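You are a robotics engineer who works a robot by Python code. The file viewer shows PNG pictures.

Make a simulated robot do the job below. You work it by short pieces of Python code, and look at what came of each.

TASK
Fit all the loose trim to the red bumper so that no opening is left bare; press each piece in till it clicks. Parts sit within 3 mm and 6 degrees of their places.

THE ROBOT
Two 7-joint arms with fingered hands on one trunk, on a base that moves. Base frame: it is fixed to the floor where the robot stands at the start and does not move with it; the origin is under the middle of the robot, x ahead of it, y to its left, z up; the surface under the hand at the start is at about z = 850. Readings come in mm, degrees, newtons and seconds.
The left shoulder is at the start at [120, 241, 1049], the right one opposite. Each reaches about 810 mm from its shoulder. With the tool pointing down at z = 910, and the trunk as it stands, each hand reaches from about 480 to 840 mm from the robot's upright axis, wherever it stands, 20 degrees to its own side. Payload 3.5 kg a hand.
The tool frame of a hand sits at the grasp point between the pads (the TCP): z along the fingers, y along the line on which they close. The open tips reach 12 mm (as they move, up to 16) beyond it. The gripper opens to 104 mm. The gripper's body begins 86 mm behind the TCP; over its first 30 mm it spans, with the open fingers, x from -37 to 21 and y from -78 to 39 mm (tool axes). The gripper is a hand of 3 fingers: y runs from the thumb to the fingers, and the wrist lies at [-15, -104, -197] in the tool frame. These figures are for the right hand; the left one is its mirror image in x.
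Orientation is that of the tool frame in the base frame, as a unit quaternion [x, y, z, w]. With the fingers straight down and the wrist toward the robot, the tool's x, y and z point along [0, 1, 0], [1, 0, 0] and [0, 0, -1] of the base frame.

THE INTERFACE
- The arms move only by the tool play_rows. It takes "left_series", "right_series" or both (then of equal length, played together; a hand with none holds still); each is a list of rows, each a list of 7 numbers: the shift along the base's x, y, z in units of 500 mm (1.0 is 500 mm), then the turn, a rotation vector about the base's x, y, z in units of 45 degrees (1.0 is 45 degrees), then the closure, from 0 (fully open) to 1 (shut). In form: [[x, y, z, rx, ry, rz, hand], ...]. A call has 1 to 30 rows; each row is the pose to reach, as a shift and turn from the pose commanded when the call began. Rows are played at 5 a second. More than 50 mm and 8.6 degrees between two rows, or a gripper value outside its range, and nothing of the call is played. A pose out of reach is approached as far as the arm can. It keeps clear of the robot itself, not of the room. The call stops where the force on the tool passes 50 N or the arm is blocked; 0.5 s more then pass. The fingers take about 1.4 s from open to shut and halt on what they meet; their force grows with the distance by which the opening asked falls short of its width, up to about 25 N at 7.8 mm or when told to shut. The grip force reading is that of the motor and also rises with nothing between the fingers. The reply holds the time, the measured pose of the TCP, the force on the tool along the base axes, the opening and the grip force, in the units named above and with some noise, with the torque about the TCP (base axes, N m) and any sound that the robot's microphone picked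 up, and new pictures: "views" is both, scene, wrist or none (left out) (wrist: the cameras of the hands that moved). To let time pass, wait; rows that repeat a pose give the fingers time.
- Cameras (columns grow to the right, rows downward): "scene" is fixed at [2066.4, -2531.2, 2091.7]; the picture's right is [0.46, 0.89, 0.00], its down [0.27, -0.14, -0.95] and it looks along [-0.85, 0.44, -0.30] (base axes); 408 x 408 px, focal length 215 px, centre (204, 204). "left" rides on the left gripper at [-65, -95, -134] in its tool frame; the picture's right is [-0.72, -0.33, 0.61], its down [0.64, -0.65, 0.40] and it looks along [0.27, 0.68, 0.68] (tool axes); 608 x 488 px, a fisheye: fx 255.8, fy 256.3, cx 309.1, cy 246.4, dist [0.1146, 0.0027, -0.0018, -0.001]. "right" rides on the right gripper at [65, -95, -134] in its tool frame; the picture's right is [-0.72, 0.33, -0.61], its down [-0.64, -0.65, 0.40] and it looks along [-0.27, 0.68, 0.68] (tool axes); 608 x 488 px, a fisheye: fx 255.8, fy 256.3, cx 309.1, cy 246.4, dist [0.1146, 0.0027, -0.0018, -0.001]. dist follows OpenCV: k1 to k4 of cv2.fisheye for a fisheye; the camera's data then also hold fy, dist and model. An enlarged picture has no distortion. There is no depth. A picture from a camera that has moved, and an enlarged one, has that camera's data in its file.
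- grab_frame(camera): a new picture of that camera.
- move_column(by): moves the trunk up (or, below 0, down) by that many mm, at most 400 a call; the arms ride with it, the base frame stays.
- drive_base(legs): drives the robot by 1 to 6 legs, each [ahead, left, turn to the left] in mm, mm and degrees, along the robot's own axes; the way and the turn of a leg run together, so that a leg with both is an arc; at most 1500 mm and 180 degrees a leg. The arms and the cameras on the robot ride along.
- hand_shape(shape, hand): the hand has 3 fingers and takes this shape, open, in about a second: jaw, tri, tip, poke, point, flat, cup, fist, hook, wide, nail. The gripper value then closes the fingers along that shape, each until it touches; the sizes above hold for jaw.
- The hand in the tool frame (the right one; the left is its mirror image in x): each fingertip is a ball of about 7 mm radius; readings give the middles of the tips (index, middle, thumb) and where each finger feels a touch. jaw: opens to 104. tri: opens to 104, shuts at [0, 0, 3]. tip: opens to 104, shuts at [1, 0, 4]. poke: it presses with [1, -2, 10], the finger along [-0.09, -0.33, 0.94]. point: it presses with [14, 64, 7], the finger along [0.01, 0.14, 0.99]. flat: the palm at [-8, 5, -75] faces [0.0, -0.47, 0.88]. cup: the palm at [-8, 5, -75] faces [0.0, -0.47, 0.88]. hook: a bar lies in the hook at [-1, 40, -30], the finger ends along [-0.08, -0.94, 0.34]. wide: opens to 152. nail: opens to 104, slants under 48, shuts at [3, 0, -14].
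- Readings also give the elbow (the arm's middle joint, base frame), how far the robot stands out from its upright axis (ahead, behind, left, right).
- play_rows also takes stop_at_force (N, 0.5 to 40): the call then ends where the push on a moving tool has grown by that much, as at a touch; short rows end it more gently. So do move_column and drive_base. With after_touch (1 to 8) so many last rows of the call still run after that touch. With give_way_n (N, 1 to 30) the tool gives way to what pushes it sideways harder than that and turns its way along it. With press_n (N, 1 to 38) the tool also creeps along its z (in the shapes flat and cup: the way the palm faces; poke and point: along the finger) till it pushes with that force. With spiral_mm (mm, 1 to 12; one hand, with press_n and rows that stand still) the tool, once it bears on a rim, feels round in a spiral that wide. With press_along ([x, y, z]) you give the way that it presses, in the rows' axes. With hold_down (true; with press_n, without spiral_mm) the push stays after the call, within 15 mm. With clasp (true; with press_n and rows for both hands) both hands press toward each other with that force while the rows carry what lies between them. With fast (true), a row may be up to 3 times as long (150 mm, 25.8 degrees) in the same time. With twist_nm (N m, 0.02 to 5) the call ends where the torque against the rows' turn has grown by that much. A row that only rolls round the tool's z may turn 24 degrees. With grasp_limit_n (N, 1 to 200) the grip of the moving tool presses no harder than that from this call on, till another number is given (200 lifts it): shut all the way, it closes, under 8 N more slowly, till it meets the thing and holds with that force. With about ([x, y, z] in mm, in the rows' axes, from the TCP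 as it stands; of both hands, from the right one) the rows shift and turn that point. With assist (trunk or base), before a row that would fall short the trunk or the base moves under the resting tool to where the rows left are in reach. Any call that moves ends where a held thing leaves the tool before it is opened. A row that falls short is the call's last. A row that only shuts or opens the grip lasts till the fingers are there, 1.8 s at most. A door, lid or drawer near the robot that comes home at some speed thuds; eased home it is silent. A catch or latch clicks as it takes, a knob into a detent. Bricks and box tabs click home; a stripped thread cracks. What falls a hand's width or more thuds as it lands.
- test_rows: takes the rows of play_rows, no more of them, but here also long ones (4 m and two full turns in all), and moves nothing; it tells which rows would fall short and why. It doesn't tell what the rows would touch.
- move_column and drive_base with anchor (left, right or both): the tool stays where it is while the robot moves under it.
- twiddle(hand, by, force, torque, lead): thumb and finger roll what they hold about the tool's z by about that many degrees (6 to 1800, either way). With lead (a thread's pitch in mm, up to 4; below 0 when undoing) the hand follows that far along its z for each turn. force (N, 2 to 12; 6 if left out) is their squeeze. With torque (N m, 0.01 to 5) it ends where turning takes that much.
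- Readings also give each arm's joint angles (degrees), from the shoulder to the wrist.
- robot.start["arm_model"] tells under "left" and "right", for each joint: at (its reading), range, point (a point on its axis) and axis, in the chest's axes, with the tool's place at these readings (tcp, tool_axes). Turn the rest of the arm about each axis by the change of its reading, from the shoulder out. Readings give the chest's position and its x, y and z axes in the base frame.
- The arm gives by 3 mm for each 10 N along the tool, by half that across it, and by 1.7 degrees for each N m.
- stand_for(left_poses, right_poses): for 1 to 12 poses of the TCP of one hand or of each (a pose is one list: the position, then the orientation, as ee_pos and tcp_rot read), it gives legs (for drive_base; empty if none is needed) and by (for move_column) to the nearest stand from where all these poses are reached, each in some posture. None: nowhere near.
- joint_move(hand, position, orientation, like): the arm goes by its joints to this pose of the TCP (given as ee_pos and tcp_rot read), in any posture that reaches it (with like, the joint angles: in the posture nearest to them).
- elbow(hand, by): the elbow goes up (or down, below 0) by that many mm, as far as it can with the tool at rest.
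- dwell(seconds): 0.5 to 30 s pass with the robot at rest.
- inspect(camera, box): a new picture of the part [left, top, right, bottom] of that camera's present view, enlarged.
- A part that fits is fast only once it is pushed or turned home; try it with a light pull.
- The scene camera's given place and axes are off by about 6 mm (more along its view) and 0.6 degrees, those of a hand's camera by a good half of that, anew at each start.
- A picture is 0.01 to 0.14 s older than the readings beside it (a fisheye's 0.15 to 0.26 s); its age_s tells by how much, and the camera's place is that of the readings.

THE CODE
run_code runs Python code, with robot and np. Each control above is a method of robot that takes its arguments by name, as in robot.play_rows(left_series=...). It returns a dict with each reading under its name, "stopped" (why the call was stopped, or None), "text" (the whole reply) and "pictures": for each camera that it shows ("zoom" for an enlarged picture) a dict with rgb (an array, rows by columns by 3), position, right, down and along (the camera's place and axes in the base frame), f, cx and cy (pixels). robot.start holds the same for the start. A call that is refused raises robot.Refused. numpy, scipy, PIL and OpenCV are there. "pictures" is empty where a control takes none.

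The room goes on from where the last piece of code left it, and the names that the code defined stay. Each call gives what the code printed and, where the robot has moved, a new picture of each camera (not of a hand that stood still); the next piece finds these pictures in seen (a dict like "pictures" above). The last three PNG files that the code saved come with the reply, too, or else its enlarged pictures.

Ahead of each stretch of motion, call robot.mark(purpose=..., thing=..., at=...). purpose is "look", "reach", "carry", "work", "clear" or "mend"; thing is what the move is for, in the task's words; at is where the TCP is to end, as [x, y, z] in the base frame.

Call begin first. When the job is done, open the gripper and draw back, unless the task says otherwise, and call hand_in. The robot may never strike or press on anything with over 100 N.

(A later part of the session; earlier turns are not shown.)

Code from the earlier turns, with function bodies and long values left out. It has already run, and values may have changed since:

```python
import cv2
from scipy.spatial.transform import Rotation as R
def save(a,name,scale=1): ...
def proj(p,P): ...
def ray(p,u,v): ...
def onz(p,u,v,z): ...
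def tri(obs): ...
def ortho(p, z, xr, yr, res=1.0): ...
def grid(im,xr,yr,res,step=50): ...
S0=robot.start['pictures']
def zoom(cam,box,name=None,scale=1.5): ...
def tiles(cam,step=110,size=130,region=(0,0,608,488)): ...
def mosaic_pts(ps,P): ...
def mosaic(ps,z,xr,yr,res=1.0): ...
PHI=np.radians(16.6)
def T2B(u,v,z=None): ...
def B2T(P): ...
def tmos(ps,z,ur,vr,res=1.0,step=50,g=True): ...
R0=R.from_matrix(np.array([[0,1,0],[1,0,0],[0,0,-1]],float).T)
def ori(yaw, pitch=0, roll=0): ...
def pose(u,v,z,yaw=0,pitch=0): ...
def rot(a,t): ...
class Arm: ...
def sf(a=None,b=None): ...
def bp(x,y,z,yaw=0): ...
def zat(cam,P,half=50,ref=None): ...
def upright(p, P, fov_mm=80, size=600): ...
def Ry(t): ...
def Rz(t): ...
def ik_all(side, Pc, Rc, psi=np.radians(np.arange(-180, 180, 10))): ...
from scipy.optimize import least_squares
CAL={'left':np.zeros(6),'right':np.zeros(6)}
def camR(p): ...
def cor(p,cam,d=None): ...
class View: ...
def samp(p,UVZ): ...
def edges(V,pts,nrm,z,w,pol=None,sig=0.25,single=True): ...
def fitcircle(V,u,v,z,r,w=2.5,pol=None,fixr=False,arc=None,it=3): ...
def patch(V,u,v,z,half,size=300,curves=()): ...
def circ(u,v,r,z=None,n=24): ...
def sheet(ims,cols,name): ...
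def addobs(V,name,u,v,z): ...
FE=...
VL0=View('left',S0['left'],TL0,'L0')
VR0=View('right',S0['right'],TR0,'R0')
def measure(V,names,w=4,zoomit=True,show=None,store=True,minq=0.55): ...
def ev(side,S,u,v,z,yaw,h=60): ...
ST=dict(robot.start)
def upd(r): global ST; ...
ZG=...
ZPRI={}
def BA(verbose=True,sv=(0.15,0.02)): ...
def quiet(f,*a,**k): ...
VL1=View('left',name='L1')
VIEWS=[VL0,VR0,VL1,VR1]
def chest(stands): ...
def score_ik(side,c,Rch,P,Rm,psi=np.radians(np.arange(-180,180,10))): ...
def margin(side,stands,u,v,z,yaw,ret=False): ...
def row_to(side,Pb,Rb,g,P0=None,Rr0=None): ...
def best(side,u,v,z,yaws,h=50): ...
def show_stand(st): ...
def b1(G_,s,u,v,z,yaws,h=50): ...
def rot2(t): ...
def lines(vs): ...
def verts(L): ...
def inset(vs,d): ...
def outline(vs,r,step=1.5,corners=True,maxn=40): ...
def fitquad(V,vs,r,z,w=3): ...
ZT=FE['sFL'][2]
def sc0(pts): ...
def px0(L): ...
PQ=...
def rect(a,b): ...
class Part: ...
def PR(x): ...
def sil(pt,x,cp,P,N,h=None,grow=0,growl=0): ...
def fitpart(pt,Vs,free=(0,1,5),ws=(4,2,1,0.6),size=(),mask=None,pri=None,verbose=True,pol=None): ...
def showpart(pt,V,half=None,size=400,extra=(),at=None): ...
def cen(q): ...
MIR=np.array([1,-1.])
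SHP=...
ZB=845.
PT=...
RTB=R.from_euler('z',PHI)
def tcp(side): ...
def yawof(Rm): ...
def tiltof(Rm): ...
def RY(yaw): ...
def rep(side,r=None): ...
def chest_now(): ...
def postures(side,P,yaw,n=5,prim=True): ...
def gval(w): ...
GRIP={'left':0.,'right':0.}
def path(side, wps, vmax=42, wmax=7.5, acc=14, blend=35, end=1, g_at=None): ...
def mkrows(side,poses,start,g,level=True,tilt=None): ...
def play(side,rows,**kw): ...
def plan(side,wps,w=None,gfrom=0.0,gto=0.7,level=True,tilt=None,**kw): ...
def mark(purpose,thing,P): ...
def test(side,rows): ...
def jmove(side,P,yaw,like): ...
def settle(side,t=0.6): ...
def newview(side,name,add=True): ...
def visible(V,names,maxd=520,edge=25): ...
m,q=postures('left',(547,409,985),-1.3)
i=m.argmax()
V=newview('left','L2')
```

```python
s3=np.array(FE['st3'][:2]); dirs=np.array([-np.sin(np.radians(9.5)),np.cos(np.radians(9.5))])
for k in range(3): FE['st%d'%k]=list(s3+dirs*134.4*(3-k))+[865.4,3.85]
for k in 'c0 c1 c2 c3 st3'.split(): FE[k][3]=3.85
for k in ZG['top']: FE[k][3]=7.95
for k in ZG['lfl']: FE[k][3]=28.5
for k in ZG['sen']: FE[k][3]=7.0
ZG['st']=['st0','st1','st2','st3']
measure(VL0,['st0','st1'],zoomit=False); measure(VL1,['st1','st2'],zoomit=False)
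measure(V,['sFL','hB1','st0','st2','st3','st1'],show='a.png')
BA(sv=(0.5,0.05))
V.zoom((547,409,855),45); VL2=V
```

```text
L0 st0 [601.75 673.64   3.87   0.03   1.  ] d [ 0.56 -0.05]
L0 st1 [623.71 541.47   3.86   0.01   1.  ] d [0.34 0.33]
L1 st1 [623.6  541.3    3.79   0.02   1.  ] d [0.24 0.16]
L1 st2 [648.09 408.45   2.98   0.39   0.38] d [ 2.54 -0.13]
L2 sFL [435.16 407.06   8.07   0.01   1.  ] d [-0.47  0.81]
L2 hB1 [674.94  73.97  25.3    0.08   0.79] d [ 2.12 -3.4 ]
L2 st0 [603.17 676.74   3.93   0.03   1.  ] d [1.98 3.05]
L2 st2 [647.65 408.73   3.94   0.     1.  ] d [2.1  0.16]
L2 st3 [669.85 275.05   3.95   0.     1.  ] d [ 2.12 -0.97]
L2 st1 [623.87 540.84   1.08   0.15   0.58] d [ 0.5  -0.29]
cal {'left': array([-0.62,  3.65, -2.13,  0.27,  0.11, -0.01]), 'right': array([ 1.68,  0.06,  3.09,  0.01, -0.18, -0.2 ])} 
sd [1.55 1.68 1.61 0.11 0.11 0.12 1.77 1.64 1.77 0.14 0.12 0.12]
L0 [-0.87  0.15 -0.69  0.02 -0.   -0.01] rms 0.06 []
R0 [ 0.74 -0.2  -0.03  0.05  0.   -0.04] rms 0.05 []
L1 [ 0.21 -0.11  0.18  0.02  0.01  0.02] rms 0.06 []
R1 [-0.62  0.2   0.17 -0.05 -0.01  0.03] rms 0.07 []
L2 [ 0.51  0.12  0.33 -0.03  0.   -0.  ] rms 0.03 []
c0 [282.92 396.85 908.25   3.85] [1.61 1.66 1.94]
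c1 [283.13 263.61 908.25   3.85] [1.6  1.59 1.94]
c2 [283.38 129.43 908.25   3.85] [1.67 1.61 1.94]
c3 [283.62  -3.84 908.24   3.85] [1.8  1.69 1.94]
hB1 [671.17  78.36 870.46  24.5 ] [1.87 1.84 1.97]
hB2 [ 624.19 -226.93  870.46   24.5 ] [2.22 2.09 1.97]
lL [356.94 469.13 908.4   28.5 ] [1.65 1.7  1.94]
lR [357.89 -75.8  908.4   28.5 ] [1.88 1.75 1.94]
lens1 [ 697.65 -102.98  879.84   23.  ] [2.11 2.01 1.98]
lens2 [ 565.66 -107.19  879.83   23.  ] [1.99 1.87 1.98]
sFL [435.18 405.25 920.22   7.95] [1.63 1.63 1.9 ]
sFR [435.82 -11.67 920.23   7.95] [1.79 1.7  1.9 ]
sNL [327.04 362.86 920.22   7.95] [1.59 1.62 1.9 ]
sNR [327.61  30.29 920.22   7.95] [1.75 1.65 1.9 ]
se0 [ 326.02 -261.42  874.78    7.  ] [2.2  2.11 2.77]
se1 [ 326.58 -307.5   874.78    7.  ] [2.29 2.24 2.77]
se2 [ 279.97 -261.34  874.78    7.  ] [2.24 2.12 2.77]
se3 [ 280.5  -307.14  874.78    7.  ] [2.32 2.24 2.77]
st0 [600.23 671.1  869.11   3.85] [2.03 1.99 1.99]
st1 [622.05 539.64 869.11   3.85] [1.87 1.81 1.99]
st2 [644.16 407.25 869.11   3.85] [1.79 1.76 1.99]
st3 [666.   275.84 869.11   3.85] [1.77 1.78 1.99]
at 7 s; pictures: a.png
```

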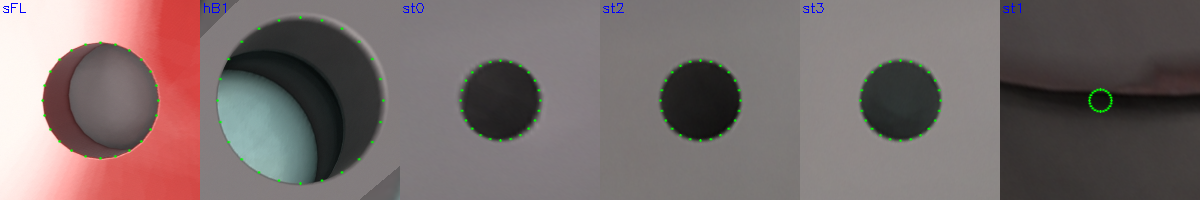

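```python
import inspect as _insp
REF={'sFL':(435.62,406.26),'sFR':(436.02,-12.99),'sNL':(326.88,363.79),'sNR':(327.21,29.27)}
REFC={n:PQ[n][0].mean(0) for n in ('cap','ambL','ambR','bezL','bezR')}; REFC['strip']=np.array([282.7,196.55])
for n,pt in PT.items():
    pt.vs0=None if pt.vs is None else pt.vs.copy(); pt.h0=pt.h; pt.dia0=pt.dia
PT['ambR'].vs0=(PT['ambL'].vs0*MIR)[[1,0,3,2]]; PT['ambR'].h0=PT['ambL'].h0=21.8
def resim():
    global SC,SA,SB,ZT,ZF,ZB,BYAW
    a=np.array([complex(*REF[n]) for n in REF]); b=np.array([complex(*FE[n][:2]) for n in REF])
    SA=((b-b.mean())*np.conj(a-a.mean())).sum()/(np.abs(a-a.mean())**2).sum(); SB=b.mean()-SA*a.mean(); SC=abs(SA)
    ZT=FE['sFL'][2]; ZF=ZT-12; ZB=ZT-72.35*SC; BYAW=0.055+np.degrees(np.angle(SA))
    for pt in PT.values():
        if pt.vs is not None: pt.vs=pt.vs0*SC
        else: pt.dia=pt.dia0*SC
        pt.h=pt.h0*SC
    print('scale %.4f ZT %.2f ZB %.2f yaw %.2f'%(SC,ZT,ZB,BYAW))
def now(p): c=SA*complex(*p)+SB; return np.array([c.real,c.imag])
def BA(verbose=1,sv=(0.5,0.05),last=3):
    Vs=[V for V in VIEWS if V.obs]; names=sorted({n for V in Vs for n in V.obs})
    x0=np.concatenate([CAL['left'],CAL['right']]+[V.dv for V in Vs]+[FE[n][:3] for n in names]); nv=len(Vs); idx={n:i for i,n in enumerate(names)}
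    RB=Rz(PHI).T; Rr=np.array([RB@camR(V.full) for V in Vs]); pp=np.array([RB@np.array(V.full['position']) for V in Vs]); ci=np.array([V.cam=='right' for V in Vs],int)
    vi=np.concatenate([[i]*len(V.obs) for i,V in enumerate(Vs)]); ii=np.array([idx[n] for V in Vs for n in V.obs]); ob=np.array([o for V in Vs for o in V.obs.values()])
    P0=np.array([FE[n][:3] for n in names],float); wv=np.array([np.array([sv[0]]*3+[sv[1]]*3)*getattr(V,'loose',1) for V in Vs])
    def f(x,det=False):
        dv=x[12:12+6*nv].reshape(-1,6); P=x[12+6*nv:].reshape(-1,3); c=x[:12].reshape(2,6)[ci]+dv
        Rn=Rr@R.from_rotvec(np.radians(c[:,3:])).as_matrix(); o=pp+np.einsum('nij,nj->ni',Rr,c[:,:3])
        w=np.einsum('nj,nji->ni',P[ii]-o[vi],Rn[vi]); L=np.linalg.norm(w,axis=1,keepdims=True); e=(w/L-ob)*L
        if det: return e
        out=[(e/(0.04+L*0.0002)).ravel(),x[:12]/np.tile([2.2]*3+[0.25]*3,2),(dv/wv).ravel(),((P-P0)/30).ravel()]
        for g,ns in ZG.items():
            z=np.array([P[idx[n],2] for n in ns if n in idx])
            if len(z)>1: out.append((z-z.mean())/0.05)
            if len(z) and g in ZPRI: out.append([(z.mean()-ZPRI[g][0])/ZPRI[g][1]])
        return np.concatenate(out)
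    s=least_squares(f,x0,loss='soft_l1',f_scale=2.5,max_nfev=40); x=s.x
    CAL['left']=x[:6].copy();CAL['right']=x[6:12].copy()
    for i,V in enumerate(Vs): V.dv=x[12+6*i:18+6*i].copy()
    P=x[12+6*nv:].reshape(-1,3)
    for n in names: FE[n][:3]=[float(a) for a in P[idx[n]]]
    if verbose:
        sd=np.sqrt(np.diag(np.linalg.inv(s.jac.T@s.jac))); print('cal',CAL['left'],CAL['right'],'sd',sd[[0,1,2,6,7,8]]); E=np.linalg.norm(f(x,True),axis=1)
        for i,V in list(enumerate(Vs))[(0 if verbose>1 else -last):]:
            e=E[vi==i]; print(' ',V.name,V.dv,'n',len(e),'rms %.2f'%np.sqrt((e**2).mean()),[(n,round(float(a),2)) for n,a in zip(V.obs,e) if a>0.3])
    resim()
VL0.loose=VR0.loose=3
BA(2)
pt=PT['ambR']; pt.x[2]=ZB; fitpart(pt,[VL2],ws=(3,1.5,.7)); fitpart(pt,[VL1,VL2],free=(0,1,2,5),size=('h','grow'),ws=(1.5,.7,.5)); save(showpart(pt,VL2),'a.png')
print(now(REFC['ambR']),FE['sFR'])
```

```text
cal [-0.97  3.27 -2.06  0.27  0.15  0.01] [ 0.89 -0.27  2.56 -0.07 -0.16 -0.16] sd [1.59 1.65 1.6  1.72 1.65 1.74]
  L0 [-1.46  0.34 -0.9   0.03  0.02 -0.03] n 16 rms 0.05 []
  R0 [ 1.66 -0.63 -0.1   0.07 -0.02 -0.09] n 13 rms 0.04 []
  L1 [-0.16 -0.    0.06  0.03  0.    0.02] n 16 rms 0.05 []
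  R1 [-0.12  0.05  0.13 -0.01 -0.    0.  ] n 14 rms 0.05 []
  L2 [ 0.26  0.11 -0.06 -0.02  0.   -0.01] n 5 rms 0.01 []
scale 0.9933 ZT 921.36 ZB 849.50 yaw 0.06
ambR [545.6  407.73 849.5    0.     0.    -1.24] h 21.65 grow 0.00 0.00 inl 117/122 med 0.07
ambR [546.61 408.43 847.76   0.     0.    -1.36] h 20.09 grow 0.51 0.00 inl 210/244 med 0.04
[435.88 -87.33] [435.73860100460024, -11.256921035810329, 921.367833855129, 7.95]
at 7 s; pictures: a.png
```

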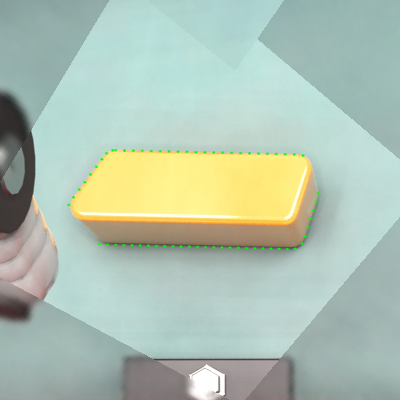

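```python
resim(); pt.x[2]=ZB; fitpart(pt,[VL2],ws=(2,1,.6))
tgt=(pt.x[0],pt.x[1],ZB+pt.h-2.5,pt.x[5])
rows=plan('left',[tgt],w=40,gto=0.5,acc=8)
print(len(rows),test('left',rows))
P0,_=tcp('left'); r2=plan('left',[tgt,(tgt[0],tgt[1],960,0),(436,-87,960,0),(436,-87,925,0)]); print(len(r2),test('left',r2[:30]))
mark('reach','amber reflector',tgt)
play('left',rows,stop_at_force=None) if False else play('left',rows)
```

```text
scale 0.9933 ZT 921.36 ZB 849.50 yaw 0.06
ambR [545.6  407.74 849.5    0.     0.    -1.22] h 21.65 grow 0.00 0.00 inl 117/122 med 0.07
9 every row is in reach
20 every row is in reach
t 9.4 left tcp [545.63 407.4  868.9 ] yaw -1.07 tilt [0.05 0.32] F [-0.12 -0.07  0.1 ] M [-0.02 -0.06  0.  ] w 39.4 gf 0.1 q [-22.  61.  27. 105.  53. -56.  20.]
    left joints allow a turn about the tool's z of: [170.0, -160.0]
at 9 s; pictures: scene, left
```

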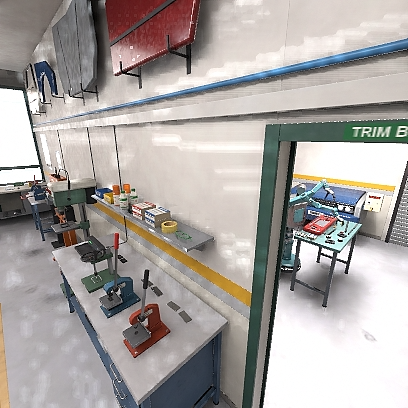

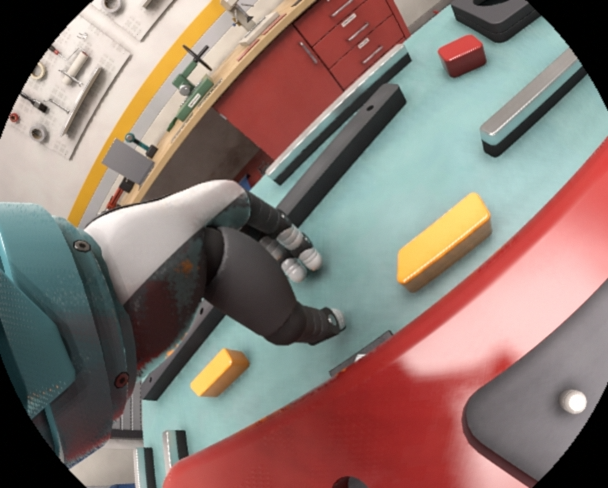

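```python
print(np.round(np.array(rows),3))
settle('left',0.6)
V=newview('left','L3'); V.zoom((546,330,860),60); V.zoom((546,408,860),45)
save(V.map(860,(480,700),(230,600),0.4),'a.png')
save(zoom('scene',[318,212,352,246])['rgb'],'b.png',2)
print(ST['left_fingertips'])
```

```text
[[-0.   -0.   -0.01  0.    0.    0.    0.14]
 [-0.   -0.   -0.03  0.    0.    0.    0.27]
 [-0.   -0.   -0.07  0.    0.    0.    0.41]
 [-0.   -0.   -0.12  0.    0.    0.    0.55]
 [-0.   -0.   -0.17  0.    0.    0.    0.61]
 [-0.   -0.   -0.2   0.    0.    0.    0.61]
 [-0.   -0.   -0.22  0.    0.    0.    0.61]
 [-0.   -0.   -0.23  0.    0.    0.    0.61]
 [-0.   -0.   -0.23  0.    0.    0.    0.61]]
t 10.0 left tcp [545.57 407.21 869.  ] yaw -1.07 tilt [-0.04  0.25] F [-0.59 -0.24  0.2 ] M [ 0.    0.   -0.03] w 38.8 gf 0.1 q [-22.  61.  27. 105.  53. -56.  20.]
    left_mean force: [-0.04, 0.73, 0.04]
[[-6.3, 26.9, 3.7], [10.9, 27.2, 4.1], [-0.1, -28.4, 3.1]]
at 10 s; pictures: scene, a.png, b.png
```

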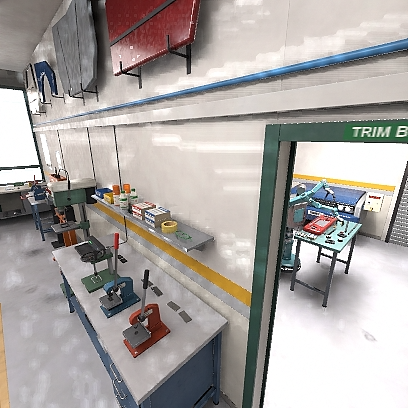

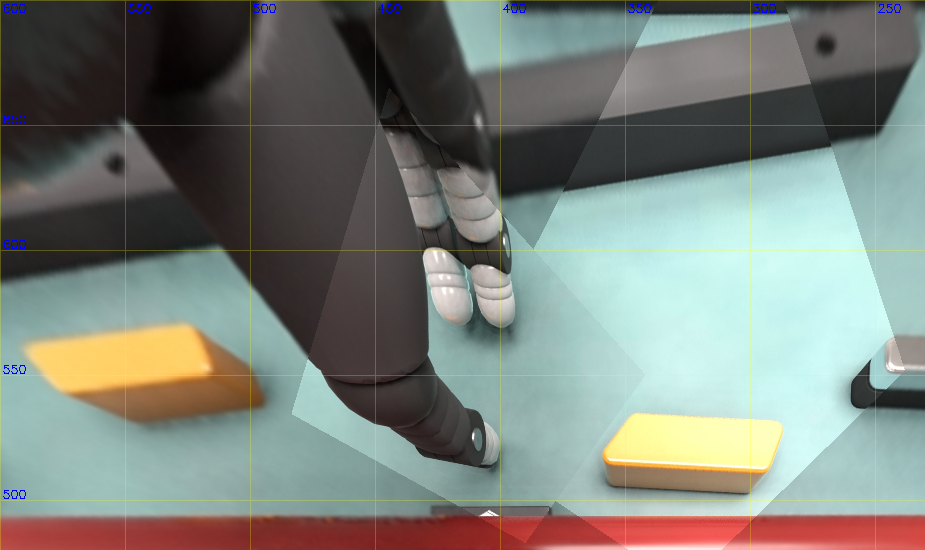

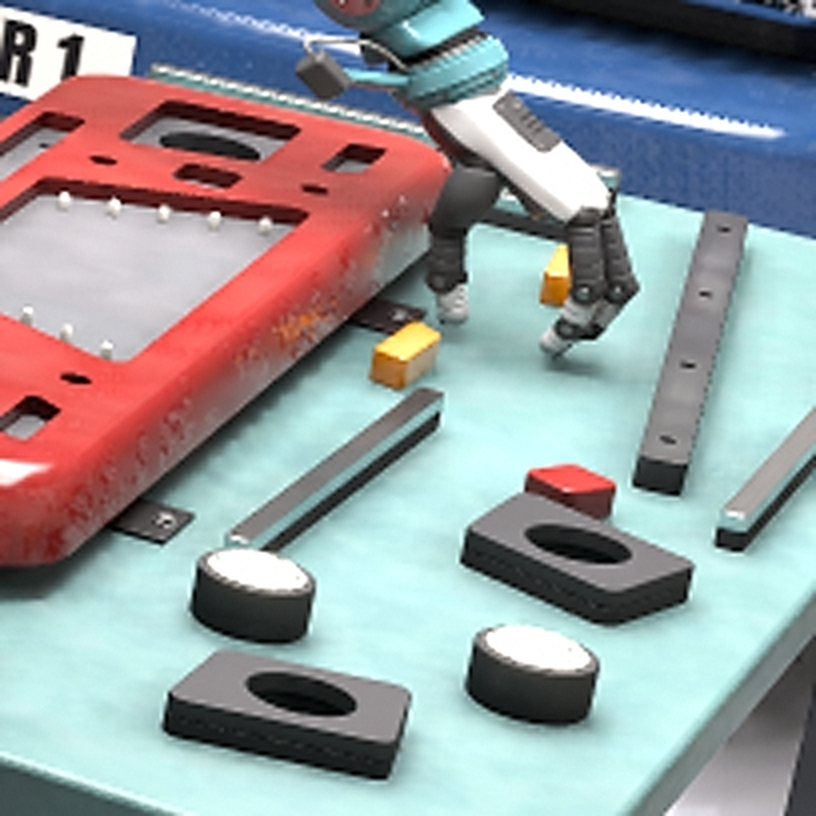

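```python
def side_view(v,ur,zr,res=0.25,off=(0,0)):
    c=proj(S0['scene'],T2B(np.mean(ur),v,np.mean(zr))); h=max(10,int((ur[1]-ur[0])/2/3300*215*1.9)+2)
    p=robot.inspect(camera='scene',box=[int(c[0]-h),int(c[1]-h),int(c[0]+h),int(c[1]+h)])['pictures']['zoom']
    U,Zz=np.meshgrid(np.arange(ur[0],ur[1],res),np.arange(zr[1],zr[0],-res))
    im=mosaic_pts([p],T2B(U+off[0],np.full_like(U,v),Zz+off[1])).copy()
    for u in range(int(np.ceil(ur[0]/20)*20),int(ur[1]),20):
        x=int((u-ur[0])/res); cv2.line(im,(x,0),(x,8),(255,0,0),1); cv2.putText(im,str(u),(x-10,20),0,0.35,(255,0,0),1)
    for z in range(int(np.ceil(zr[0]/20)*20),int(zr[1]),20):
        y=int((zr[1]-z)/res); cv2.line(im,(0,y),(8,y),(255,0,0),1); cv2.putText(im,str(z),(10,y+3),0,0.35,(255,0,0),1)
    return im
save(side_view(407,(420,660),(820,1060)),'a.png')
VL3=V; pt.x[:2]=[521,325]; pt.x[5]=-2; fitpart(pt,[V],ws=(6,4,2,1,.6)); save(showpart(pt,V),'b.png')
measure(V,['st1','st3'],show=None)
```

```text
ambR [517.58 323.94 849.5    0.     0.    -3.08] h 21.65 grow 0.00 0.00 inl 112/122 med 0.10
L3 st1 [620.11 538.47   3.86   0.02   1.  ] d [-1.99 -0.9 ]
L3 st3 [664.47 275.46   3.88   0.02   1.  ] d [-1.37 -0.36]
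at 10 s; pictures: a.png, b.png
```

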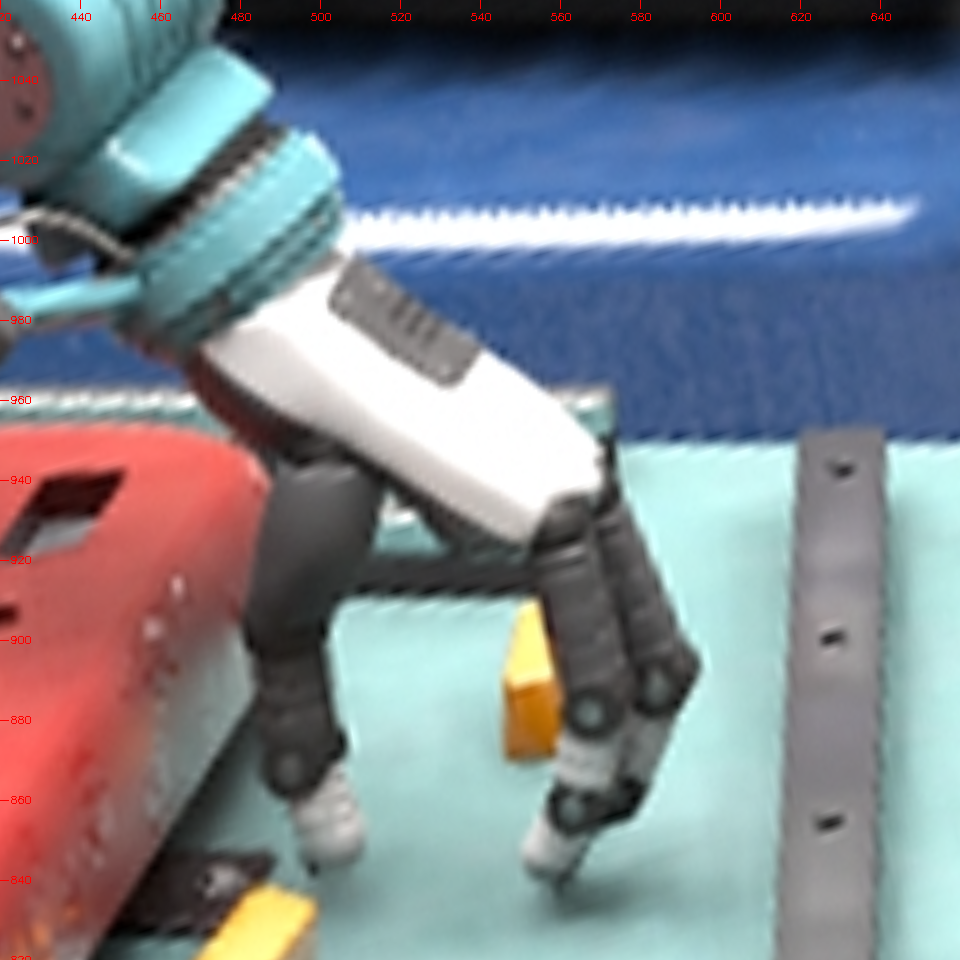

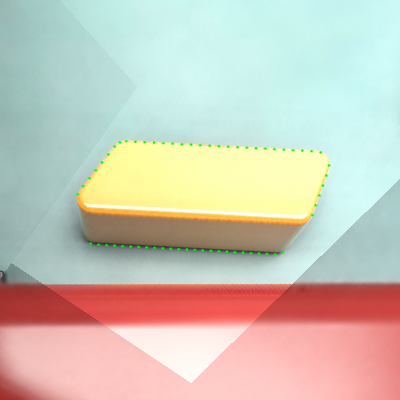

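```python
BA(); pt.x[2]=ZB; fitpart(pt,[VL3],ws=(2,1,.6))
def RYT(yaw,lean): return R.from_euler('z',yaw,degrees=True)*R.from_euler('y',lean,degrees=True)*R0
def mkrows(side,poses,start,g,level=True,tilt=None):
    # tilt: lean (deg) of the hand's top toward the fingers' side at the end of the path; None keeps the set lean
    P0,R_0=tcp(side); rows=[]; n=len(poses); g=np.broadcast_to(g,(n,)); l0=LEAN[side]; l1=l0 if tilt is None else tilt
    Rs=RYT(start[3],l0); E=(R_0.inv()*Rs).as_rotvec() if level else np.zeros(3)
    for i,p in enumerate(poses):
        k=min(1,(i+1)/max(1,n*0.6)); dy=p[3]-start[3]
        Rn=RYT(p[3],l0+(l1-l0)*k)*Rs.inv()*R_0*R.from_rotvec(E*k)*R_0.inv(); rv=np.degrees(Rn.as_rotvec())
        if abs(dy)>170 and rv[2]*dy<0: rv=rv*(1-360/np.linalg.norm(rv))
        rows.append([float(a) for a in np.r_[RTB.apply(p[:3]-P0)/500,RTB.apply(rv)/45,g[i]]])
    return rows
LEAN={'left':0.,'right':0.}
tgt=(pt.x[0]+2.5,pt.x[1],ZB+pt.h-3,pt.x[5]); P0,_=tcp('left')
rows=plan('left',[(P0[0],P0[1]-10,897,-1),(tgt[0]+2,tgt[1],897,tgt[3]),(tgt[0],tgt[1],887,tgt[3])],w=28,tilt=6,acc=10,blend=12)
print(len(rows),test('left',rows)); mark('mend','amber reflector',tgt)
play('left',rows); LEAN['left']=6; settle('left',0.5)
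V=newview('left','L4',add=False); V.zoom((pt.x[0],pt.x[1],862),45); fitpart(pt,[V],ws=(3,1.5,.7)); save(showpart(pt,V),'a.png')
```

```text
cal [-1.25  2.58 -1.86  0.21  0.19  0.06] [ 1.26 -0.14  3.03 -0.1  -0.21 -0.16] sd [1.6  1.59 1.59 1.69 1.65 1.75]
  R1 [-0.1   0.06  0.16 -0.01 -0.01  0.  ] n 14 rms 0.05 []
  L2 [ 0.54  0.32 -0.39 -0.04  0.02 -0.02] n 5 rms 0.02 []
  L3 [-0.43 -0.23  0.38  0.01 -0.02  0.03] n 2 rms 0.03 []
scale 0.9934 ZT 921.46 ZB 849.59 yaw 0.05
ambR [518.87 323.99 849.59   0.     0.    -3.24] h 21.66 grow 0.00 0.00 inl 72/122 med 0.08
8 every row is in reach
t 11.9 left tcp [520.09 323.81 885.4 ] yaw -3.19 tilt [0.49 5.66] F [0.15 0.16 0.1 ] M [-0.04  0.    0.  ] w 26.8 gf 0.0 q [-16.  68.  16. 118.  50. -66.  37.]
    left joints allow a turn about the tool's z of: [190.0, -130.0]
t 12.4 left tcp [519.92 323.97 885.4 ] yaw -3.19 tilt [0.49 5.66] F [ 0.6  -0.08  1.1 ] M [-0.   -0.01 -0.02] w 26.8 gf 0.0 q [-16.  68.  16. 118.  50. -66.  37.]
    left_mean force: [-0.2, -0.54, 0.35]
ambR [518.67 324.9  849.59   0.     0.    -3.02] h 21.66 grow 0.00 0.00 inl 59/122 med 0.13
at 12 s; pictures: scene, left, a.png
```

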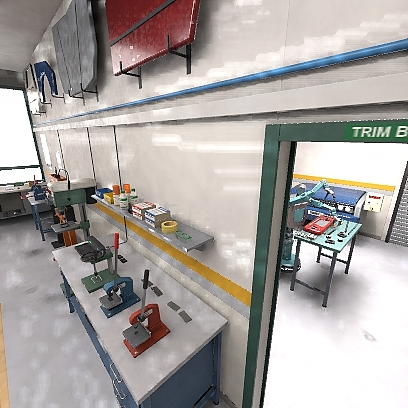

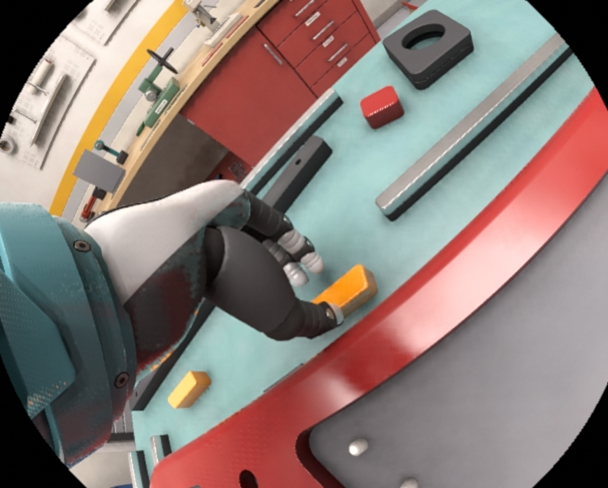

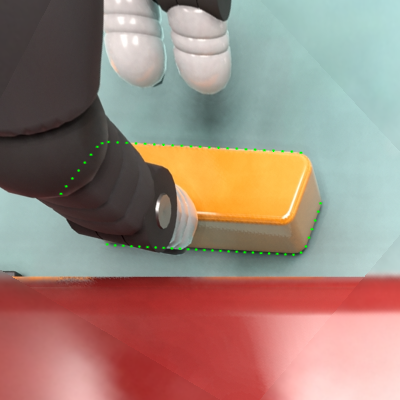

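```python
def step(side,d,n=3,w=None,dyaw=0,hold=1,g=None,**kw):
    g1=(GRIP[side] if w is None else gval(w)) if g is None else g; d=np.array(d,float)
    ks=[(1-np.cos(np.pi*(i+1)/n))/2 if n>2 else (i+1)/n for i in range(n)]+[1]*hold
    return play(side,[[float(a) for a in np.r_[RTB.apply(d*k)/500,0,0,dyaw*k/45,g1]] for k in ks],**kw)
def close(side,**kw): return play(side,[[0,0,0,0,0,0,1.0]]*3,**kw)
P0,_=tcp('left'); mark('reach','amber reflector',tgt)
r=step('left',(521-P0[0],0.5,ZB+pt.h-3-P0[2]),n=3,stop_at_force=5)
if not r['stopped']:
    close('left'); print(ST['left_fingertips'])
    V=newview('left','L5',add=False); V.zoom((pt.x[0],pt.x[1],862),45); fitpart(pt,[V],ws=(4,2,1,.6)); save(showpart(pt,V),'a.png')
```

```text
t 13.7 left tcp [522.44 323.32 870.1 ] yaw -3.19 tilt [0.4 5.6] F [ 0.22  0.04 -0.3 ] M [0.   0.   0.02] w 27.1 gf 0.0 q [-14.  68.  13. 116.  48. -64.  37.]
    left joints allow a turn about the tool's z of: [190.0, -140.0]
t 15.2 left tcp [522.25 323.38 870.6 ] yaw -3.19 tilt [0.49 5.66] F [ 0.08 -0.44  0.8 ] M [-0.01 -0.04 -0.02] w 11.5 gf 24.8 q [-15.  68.  13. 116.  48. -64.  37.]
    left_mean force: [-0.16, 0.25, 0.57] | left_touch: [[-10.7, 5.1, 3.9], [11.8, 11.3, 4.0], [2.7, -12.0, 3.3]] | left joints allow a turn about the tool's z of: [190.0, -140.0]
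[[-12.5, 7.5, 3.0], [11.4, 14.9, 3.6], [3.6, -15.4, 3.2]]
ambR [520.97 324.26 849.59   0.     0.    -5.82] h 21.66 grow 0.00 0.00 inl 33/122 med 0.33
at 15 s; pictures: scene, left, a.png
```

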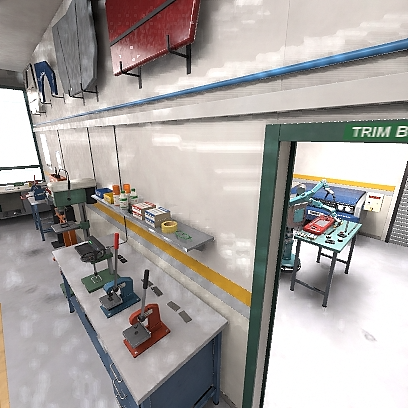

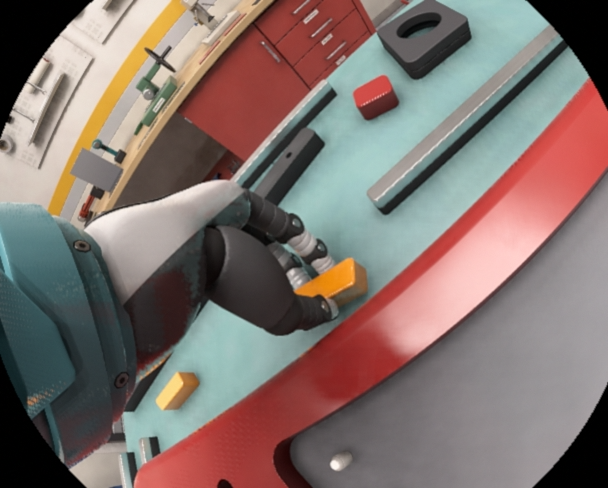

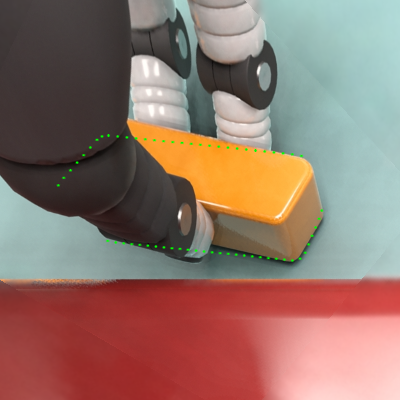

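```python
mark('mend','amber reflector',(522,324,867.5))
def rowsT(L): return [[float(a) for a in np.r_[RTB.apply(np.array(d[:3],float))/500,0,0,d[3]/45,gval(d[4])]] for d in L]
play('left',rowsT([(0,0,0,0,27),(0,0,0,0,27),(-0.5,0,-3,0,27),(-0.5,0,-3,0,27),(-0.5,0,-3,0,22),(-0.5,0,-3,0,16.5),(-0.5,0,-3,0,16.5),(-0.5,0,-3,0,16.5)]))
print(ST['left_fingertips']); settle('left',0.5)
V=newview('left','L6',add=False); V.zoom((pt.x[0],pt.x[1],862),45); fitpart(pt,[V],ws=(4,2,1,.6)); save(showpart(pt,V),'a.png')
```

```text
t 18.4 left tcp [522.76 324.37 866.5 ] yaw -3.19 tilt [0.4 5.6] F [-0.39  0.43  1.4 ] M [0.   0.   0.01] w 19.6 gf 12.6 q [-15.  67.  13. 116.  48. -64.  37.]
    left_mean force: [0.03, -0.11, 0.12] | left_touch: [[-4.4, 11.0, 2.6], [11.2, 11.9, 3.5], [-0.4, -8.8, 2.3]] | left joints allow a turn about the tool's z of: [190.0, -140.0]
[[-6.2, 14.7, 2.6], [11.1, 16.9, 3.1], [-1.2, -14.3, 2.6]]
t 18.9 left tcp [522.85 324.34 866.5 ] yaw -3.09 tilt [0.24 5.63] F [1.54 0.27 0.7 ] M [-0.01  0.    0.  ] w 20.0 gf 12.3 q [-15.  67.  12. 116.  48. -64.  37.]
    left_mean force: [0.29, -0.2, 0.24] | left_touch: [[-6.0, 9.7, 3.7], [10.9, 12.2, 2.3], [-0.8, -8.6, 1.7]]
ambR [523.17 323.67 849.59   0.     0.     3.41] h 21.66 grow 0.00 0.00 inl 28/122 med 0.34
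at 19 s; pictures: scene, left, a.png
```

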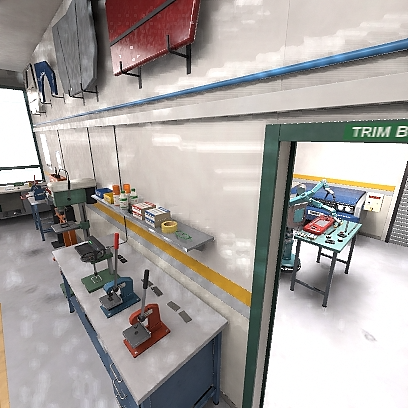

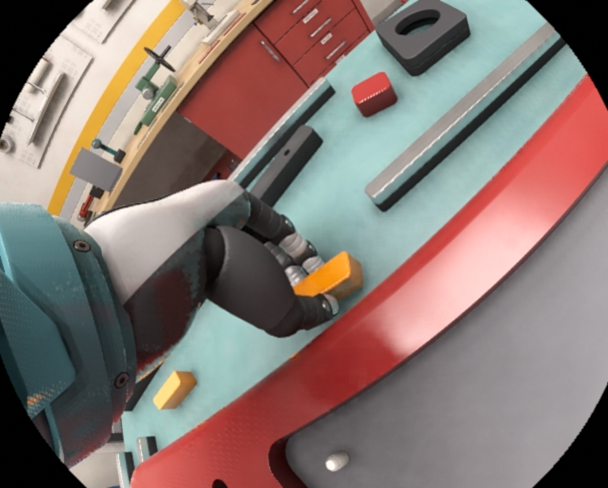

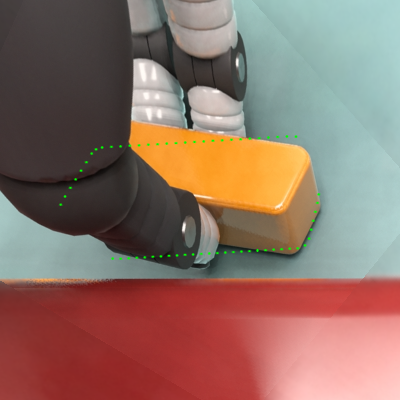

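```python
BASEP=np.array([(0,200),(150,195),(235,178),(252,222),(277,255),(297,282),(303,305),(295,342),(255,342),(205,302),(125,400),(0,488)],float)
def thumbmask(V,tips=None):
    m=np.zeros((488,608),np.uint8); P=BASEP.copy()
    tips=np.array(ST[V.cam+'_fingertips']) if tips is None else tips; P0,Rm=V.tcp
    t=proj(V.c(V.full),T2B(*(P0+Rm.apply(tips[2])))); k=np.array([283,316.])
    if V.cam=='right': P[:,0]=618-P[:,0]; k[0]=618-k[0]
    cv2.fillPoly(m,[P.astype(np.int32)],1)
    for a in np.linspace(0,1,12): c=k+(t-k)*a; cv2.circle(m,(int(c[0]),int(c[1])),int(24-7*a),1,-1)
    V.mask=m; return m
def notmasked(V,X,P=None,N=None,near=None):
    if not hasattr(V,'mask'): return np.ones(len(X),bool)
    uv=proj(V.c(V.full),T2B(X[:,0],X[:,1],X[:,2])); i=np.round(uv).astype(int); ins=(i[:,0]>=0)&(i[:,0]<608)&(i[:,1]>=0)&(i[:,1]<488)
    ok=np.zeros(len(X),bool); ok[ins]=V.mask[i[ins,1],i[ins,0]]==0
    return ok
def newview(side,name,add=True):
    V=View(side,name=name); V.tcp=tcp(side); V.q=ST[side+'_joint angles']; V.tips=np.array(ST[side+'_fingertips']); thumbmask(V)
    if add: VIEWS.append(V)
    return V
def showpart(pt,V,half=None,size=400,extra=(),at=None):
    P,N=pt.out(); X,_=sil(pt,pt.x,V.pos(),P,N); half=half or np.abs(P).max()*1.15+18; c=pt.x[:2] if at is None else at
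    ok=notmasked(V,X) if getattr(V,'own',True) else np.ones(len(X),bool)
    return patch(V,c[0],c[1],pt.x[2]+pt.h/2,half,size,[X[ok][::2]]+list(extra))
thumbmask(V); pt.x=np.array([524,324,ZB,0,0,-9.]); fitpart(pt,[V],ws=(3,2,1,.6),mask=notmasked); a=showpart(pt,V,size=600)
fitpart(pt,[V],free=(0,1,4,5),ws=(2,1,.6),mask=notmasked); b=showpart(pt,V,size=600)
im=V.full['rgb'].copy(); im[V.mask>0]=im[V.mask>0]//2+np.array([0,100,0],np.uint8); save(np.hstack([a,b]),'a.png'); save(im,'b.png'); save(V.ps[0]['rgb'],'c.png',1.5)
```

```text
ambR [526.52 324.31 849.59   0.     0.    -8.52] h 21.66 grow 0.00 0.00 inl 49/122 med 0.09
ambR [526.17 324.37 849.59   0.     1.73  -8.18] h 21.66 grow 0.00 0.00 inl 62/122 med 0.05
at 19 s; pictures: a.png, b.png, c.png
```

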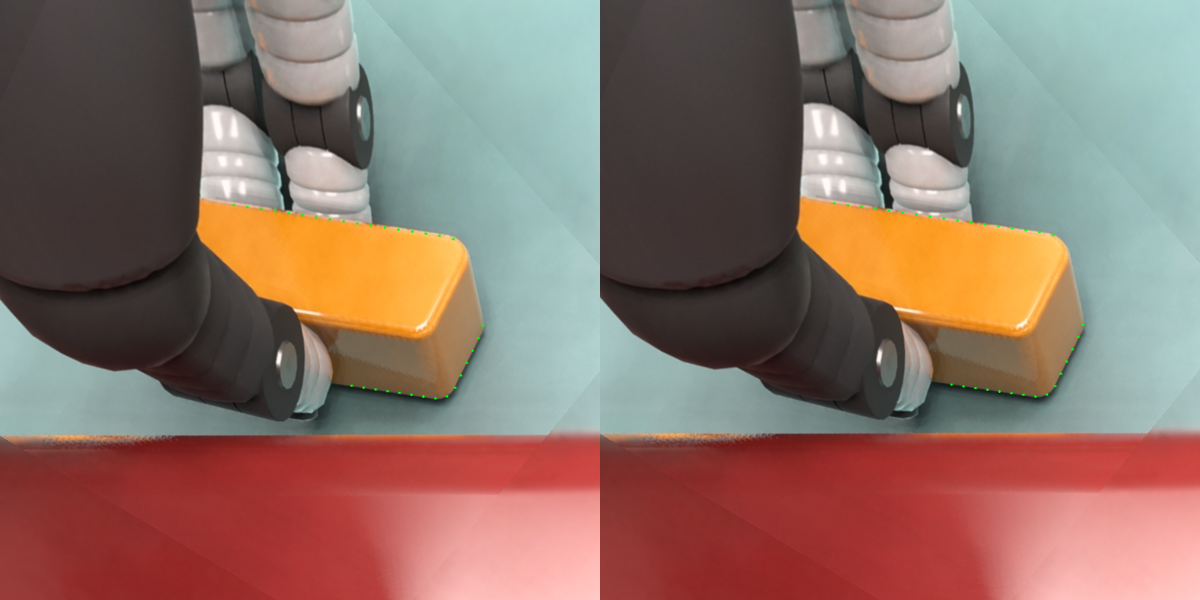

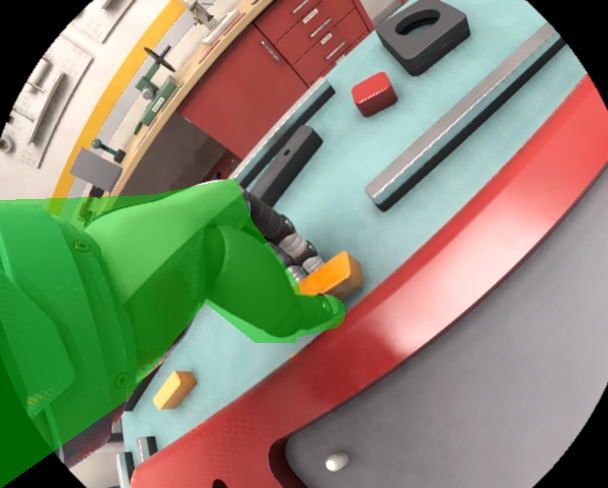

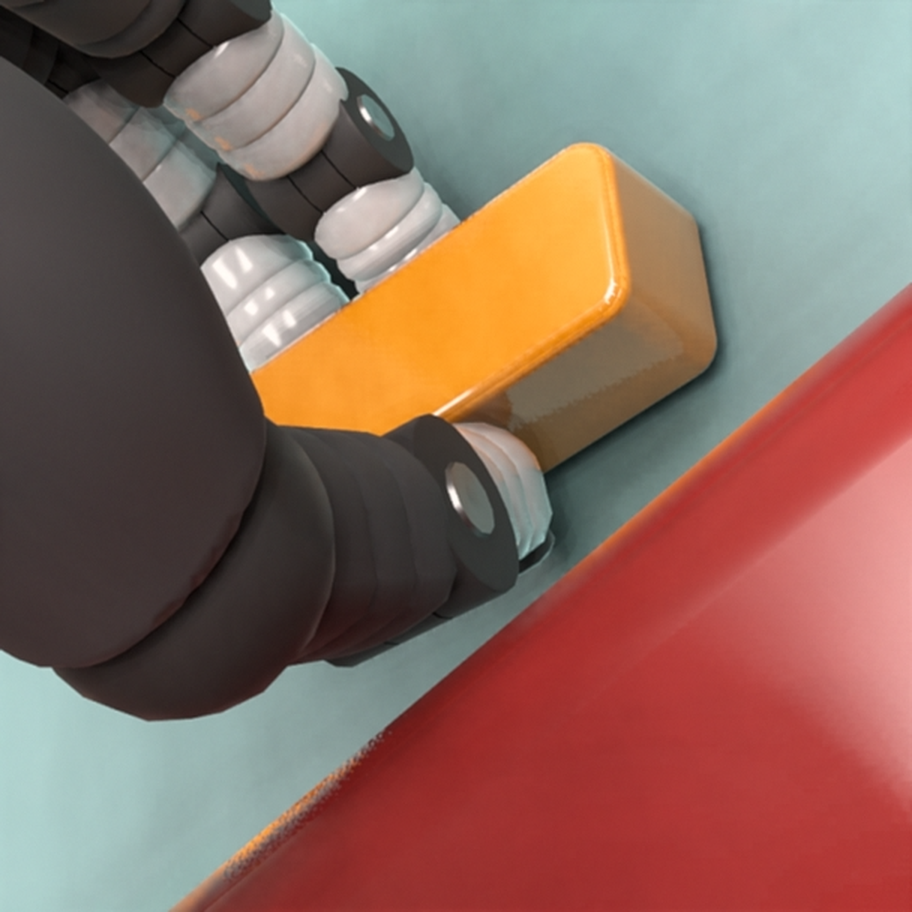

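```python
def split(Rm):
    y=yawof(Rm); t=(R.from_euler('z',-y,degrees=True)*Rm*R0.inv()).as_rotvec(); return y,np.degrees(t[:2])
def join(y,t=(0,0)): return R.from_euler('z',y,degrees=True)*R.from_rotvec(np.radians([t[0],t[1],0]))*R0
CMD={}; YAW={'left':-3.1,'right':-16.6}
def near(a,ref): return a+360*np.round((ref-a)/360)
def resync(side): CMD[side]=tcp(side)
resync('left');resync('right')
def hyaw(side): return near(yawof(tcp(side)[1]),YAW[side])
def play(side,rows,**kw):
    r=upd(robot.play_rows(**{side+'_series':rows},**kw)); l=np.array(rows[-1]); GRIP[side]=l[6]; YAW[side]+=l[5]*45
    P,Rm=CMD[side]; CMD[side]=(P+RTB.inv().apply(l[:3]*500),R.from_rotvec(np.radians(RTB.inv().apply(l[3:6]*45)))*Rm)
    e=tcp(side)[0]-CMD[side][0]
    if r['stopped'] or 'press_n' in kw or 'give_way_n' in kw or np.abs(e).max()>4: resync(side)
    YAW[side]=hyaw(side); rep(side,r); print('    err',e); return r
def jmove(side,P,yaw,like,t=(0,0)):
    r=upd(robot.joint_move(hand=side,position=[float(a) for a in T2B(*P)],orientation=[float(a) for a in (RTB*join(yaw,t)).as_quat()],like=[float(a) for a in like])); CMD[side]=(np.array(P,float),join(yaw,t)); YAW[side]=yaw; rep(side,r); return r
def curve(W,vmax=42,wmax=7.5,acc=14,blend=35,end=1):
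    sc=np.array([1,1,1,vmax/wmax]); Wn=np.array(W,float)*sc; pts=[Wn[0]]
    for i in range(1,len(Wn)-1):
        a,b,c=Wn[i-1],Wn[i],Wn[i+1]; la=np.linalg.norm(b-a); lc=np.linalg.norm(c-b); d1=min(blend,la*.5); d2=min(blend*1.5,lc*.5)
        if i==len(Wn)-2 and i>1: d1,d2=min(blend*1.5,la*.5),min(blend,lc*.5)
        p,q=b+(a-b)*d1/max(la,1e-6),b+(c-b)*d2/max(lc,1e-6)
        for t in np.linspace(0,1,12): pts.append((1-t)**2*p+2*t*(1-t)*b+t*t*q)
    pts.append(Wn[-1]); pts=np.array(pts); d=np.diff(pts,axis=0); ds=np.maximum(np.linalg.norm(d[:,:3],axis=1),np.abs(d[:,3]))+1e-9; s=np.r_[0,np.cumsum(ds)]; n=1
    while True:
        k=np.arange(n); v=np.minimum(vmax,acc*np.minimum(k+0.7,n-k-0.5))
        if v.sum()>=s[-1]: break
        n+=1
    ss=np.cumsum(v)*s[-1]/v.sum(); out=np.stack([np.interp(ss,s,pts[:,j]) for j in range(4)],-1)/sc
    return np.vstack([out]+[out[-1:]]*end)
def plan(side,wps,w=None,gfrom=0.0,gto=0.7,tilt=(0,0),base=None,tfrom=0.2,**kw):
    P0,R_0=base or CMD[side]; y0,t0=split(R_0); y0=near(y0,YAW[side]); poses=curve([list(P0)+[y0]]+[list(a) for a in wps],**kw); n=len(poses)
    g0=GRIP[side]; g1=g0 if w is None else gval(w); rows=[]
    for i,p in enumerate(poses):
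        a=(i+1)/n; k=np.clip((a-tfrom)/(0.75-tfrom),0,1); rv=np.degrees((join(p[3],t0+(np.array(tilt)-t0)*k)*R_0.inv()).as_rotvec()); dy=p[3]-y0
        if abs(dy)>170 and rv[2]*dy<0: rv=rv*(1-360/np.linalg.norm(rv))
        rows.append([float(b) for b in np.r_[RTB.apply(p[:3]-P0)/500,RTB.apply(rv)/45,g0+(g1-g0)*np.clip((a-gfrom)/(gto-gfrom),0,1)]])
    return rows
def xof(P,Rm):
    M_=Rm.as_matrix(); z=M_[:,2]; ax=np.cross([0,0,1],z); s=np.linalg.norm(ax); rv=ax/s*np.arcsin(s) if s>1e-9 else ax
    Y=R.from_rotvec(rv).as_matrix().T@M_; return np.r_[P,np.degrees(rv[:2]),np.degrees(np.arctan2(Y[1,0],Y[0,0]))]
def hold(side,pt):
    P,Rm=tcp(side); pt.rel=(Rm.inv().apply(pt.x[:3]-P),Rm.inv()*R.from_matrix(PR(pt.x))); print('in hand',pt.rel[0],'yaw %.2f'%near(pt.x[5]-yawof(Rm),0))
def held(side,pt):
    P,Rm=tcp(side); pt.x=xof(P+Rm.apply(pt.rel[0]),Rm*pt.rel[1]); return pt.x
def tcp_for(pt,x):
    Rm=R.from_matrix(PR(x))*pt.rel[1].inv(); return np.array(x[:3])-Rm.apply(pt.rel[0]),Rm
pt.x=np.array([526.3,324.3,ZB,0,0,-8.3]); hold('left',pt)
goal=np.r_[now(REFC['ambR']),ZT+7,0,0,BYAW]; Pg,Rg=tcp_for(pt,goal); yg,tg=split(Rg); print(Pg,yg,tg)
P0=CMD['left'][0]
rows=plan('left',[(P0[0]+5,P0[1],975,-3),(Pg[0],Pg[1],975,yg),(*Pg,yg)],tilt=tg)
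print(len(rows),test('left',rows)); mark('carry','amber reflector',Pg)
play('left',rows); settle('left',0.6)
V=newview('left','L7'); print(held('left',pt)); V.zoom((goal[0],goal[1],ZT+10),55); print(visible(V,FE))
fitpart(pt,[V],ws=(3,2,1,.6),mask=notmasked)
def pocket(n): return SHP[n]@rot2(BYAW).T*SC+now(REFC[n])
def pk3(n,r): o=outline(pocket(n),r,2.5)[0]; return np.c_[o,np.full(len(o),ZT)]
save(showpart(pt,V,size=700,extra=[pk3('ambR',4.5)]),'a.png')
```

```text
in hand [ 0.16  5.09 16.49] yaw -5.21
[432.24 -88.02 945.37] 5.252947378397142 [-0.07  5.64]
17 every row is in reach
t 23.2 left tcp [431.34 -86.95 947.2 ] yaw 5.10 tilt [-0.5  5.5] F [-0.39  0.43 -1.  ] M [ 0.03  0.03 -0.01] w 17.6 gf 2.6 q [  90.   17.  -92.  114.   54. -104.  115.]
    left_touch: [[-4.4, 9.2, 3.8], [11.0, 9.7, 4.4], [-0.9, -9.5, 2.5]] | left joints allow a turn about the tool's z of: [260.0, -70.0]
    err [-0.9   1.07  1.83]
t 23.8 left tcp [431.36 -86.86 947.2 ] yaw 5.10 tilt [-0.5  5.5] F [ 0.64  0.75 -0.4 ] M [ 0.   -0.03  0.04] w 17.3 gf 1.2 q [  90.   17.  -92.  114.   54. -104.  115.]
    left_mean force: [-0.05, -0.15, -0.44] | left_touch: [[-4.6, 8.6, 3.9], [11.5, 9.2, 4.1], [-0.5, -9.8, 2.8]]
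[434.81 -86.39 930.29   0.06  -0.11  -0.11]
['sFR', 'lR', 'hB1', 'hB2', 'lens1', 'lens2']
ambR [433.09 -88.66 930.29   0.06  -0.11   0.43] h 21.66 grow 0.00 0.00 inl 56/122 med 0.08
at 24 s; pictures: scene, left, a.png
```

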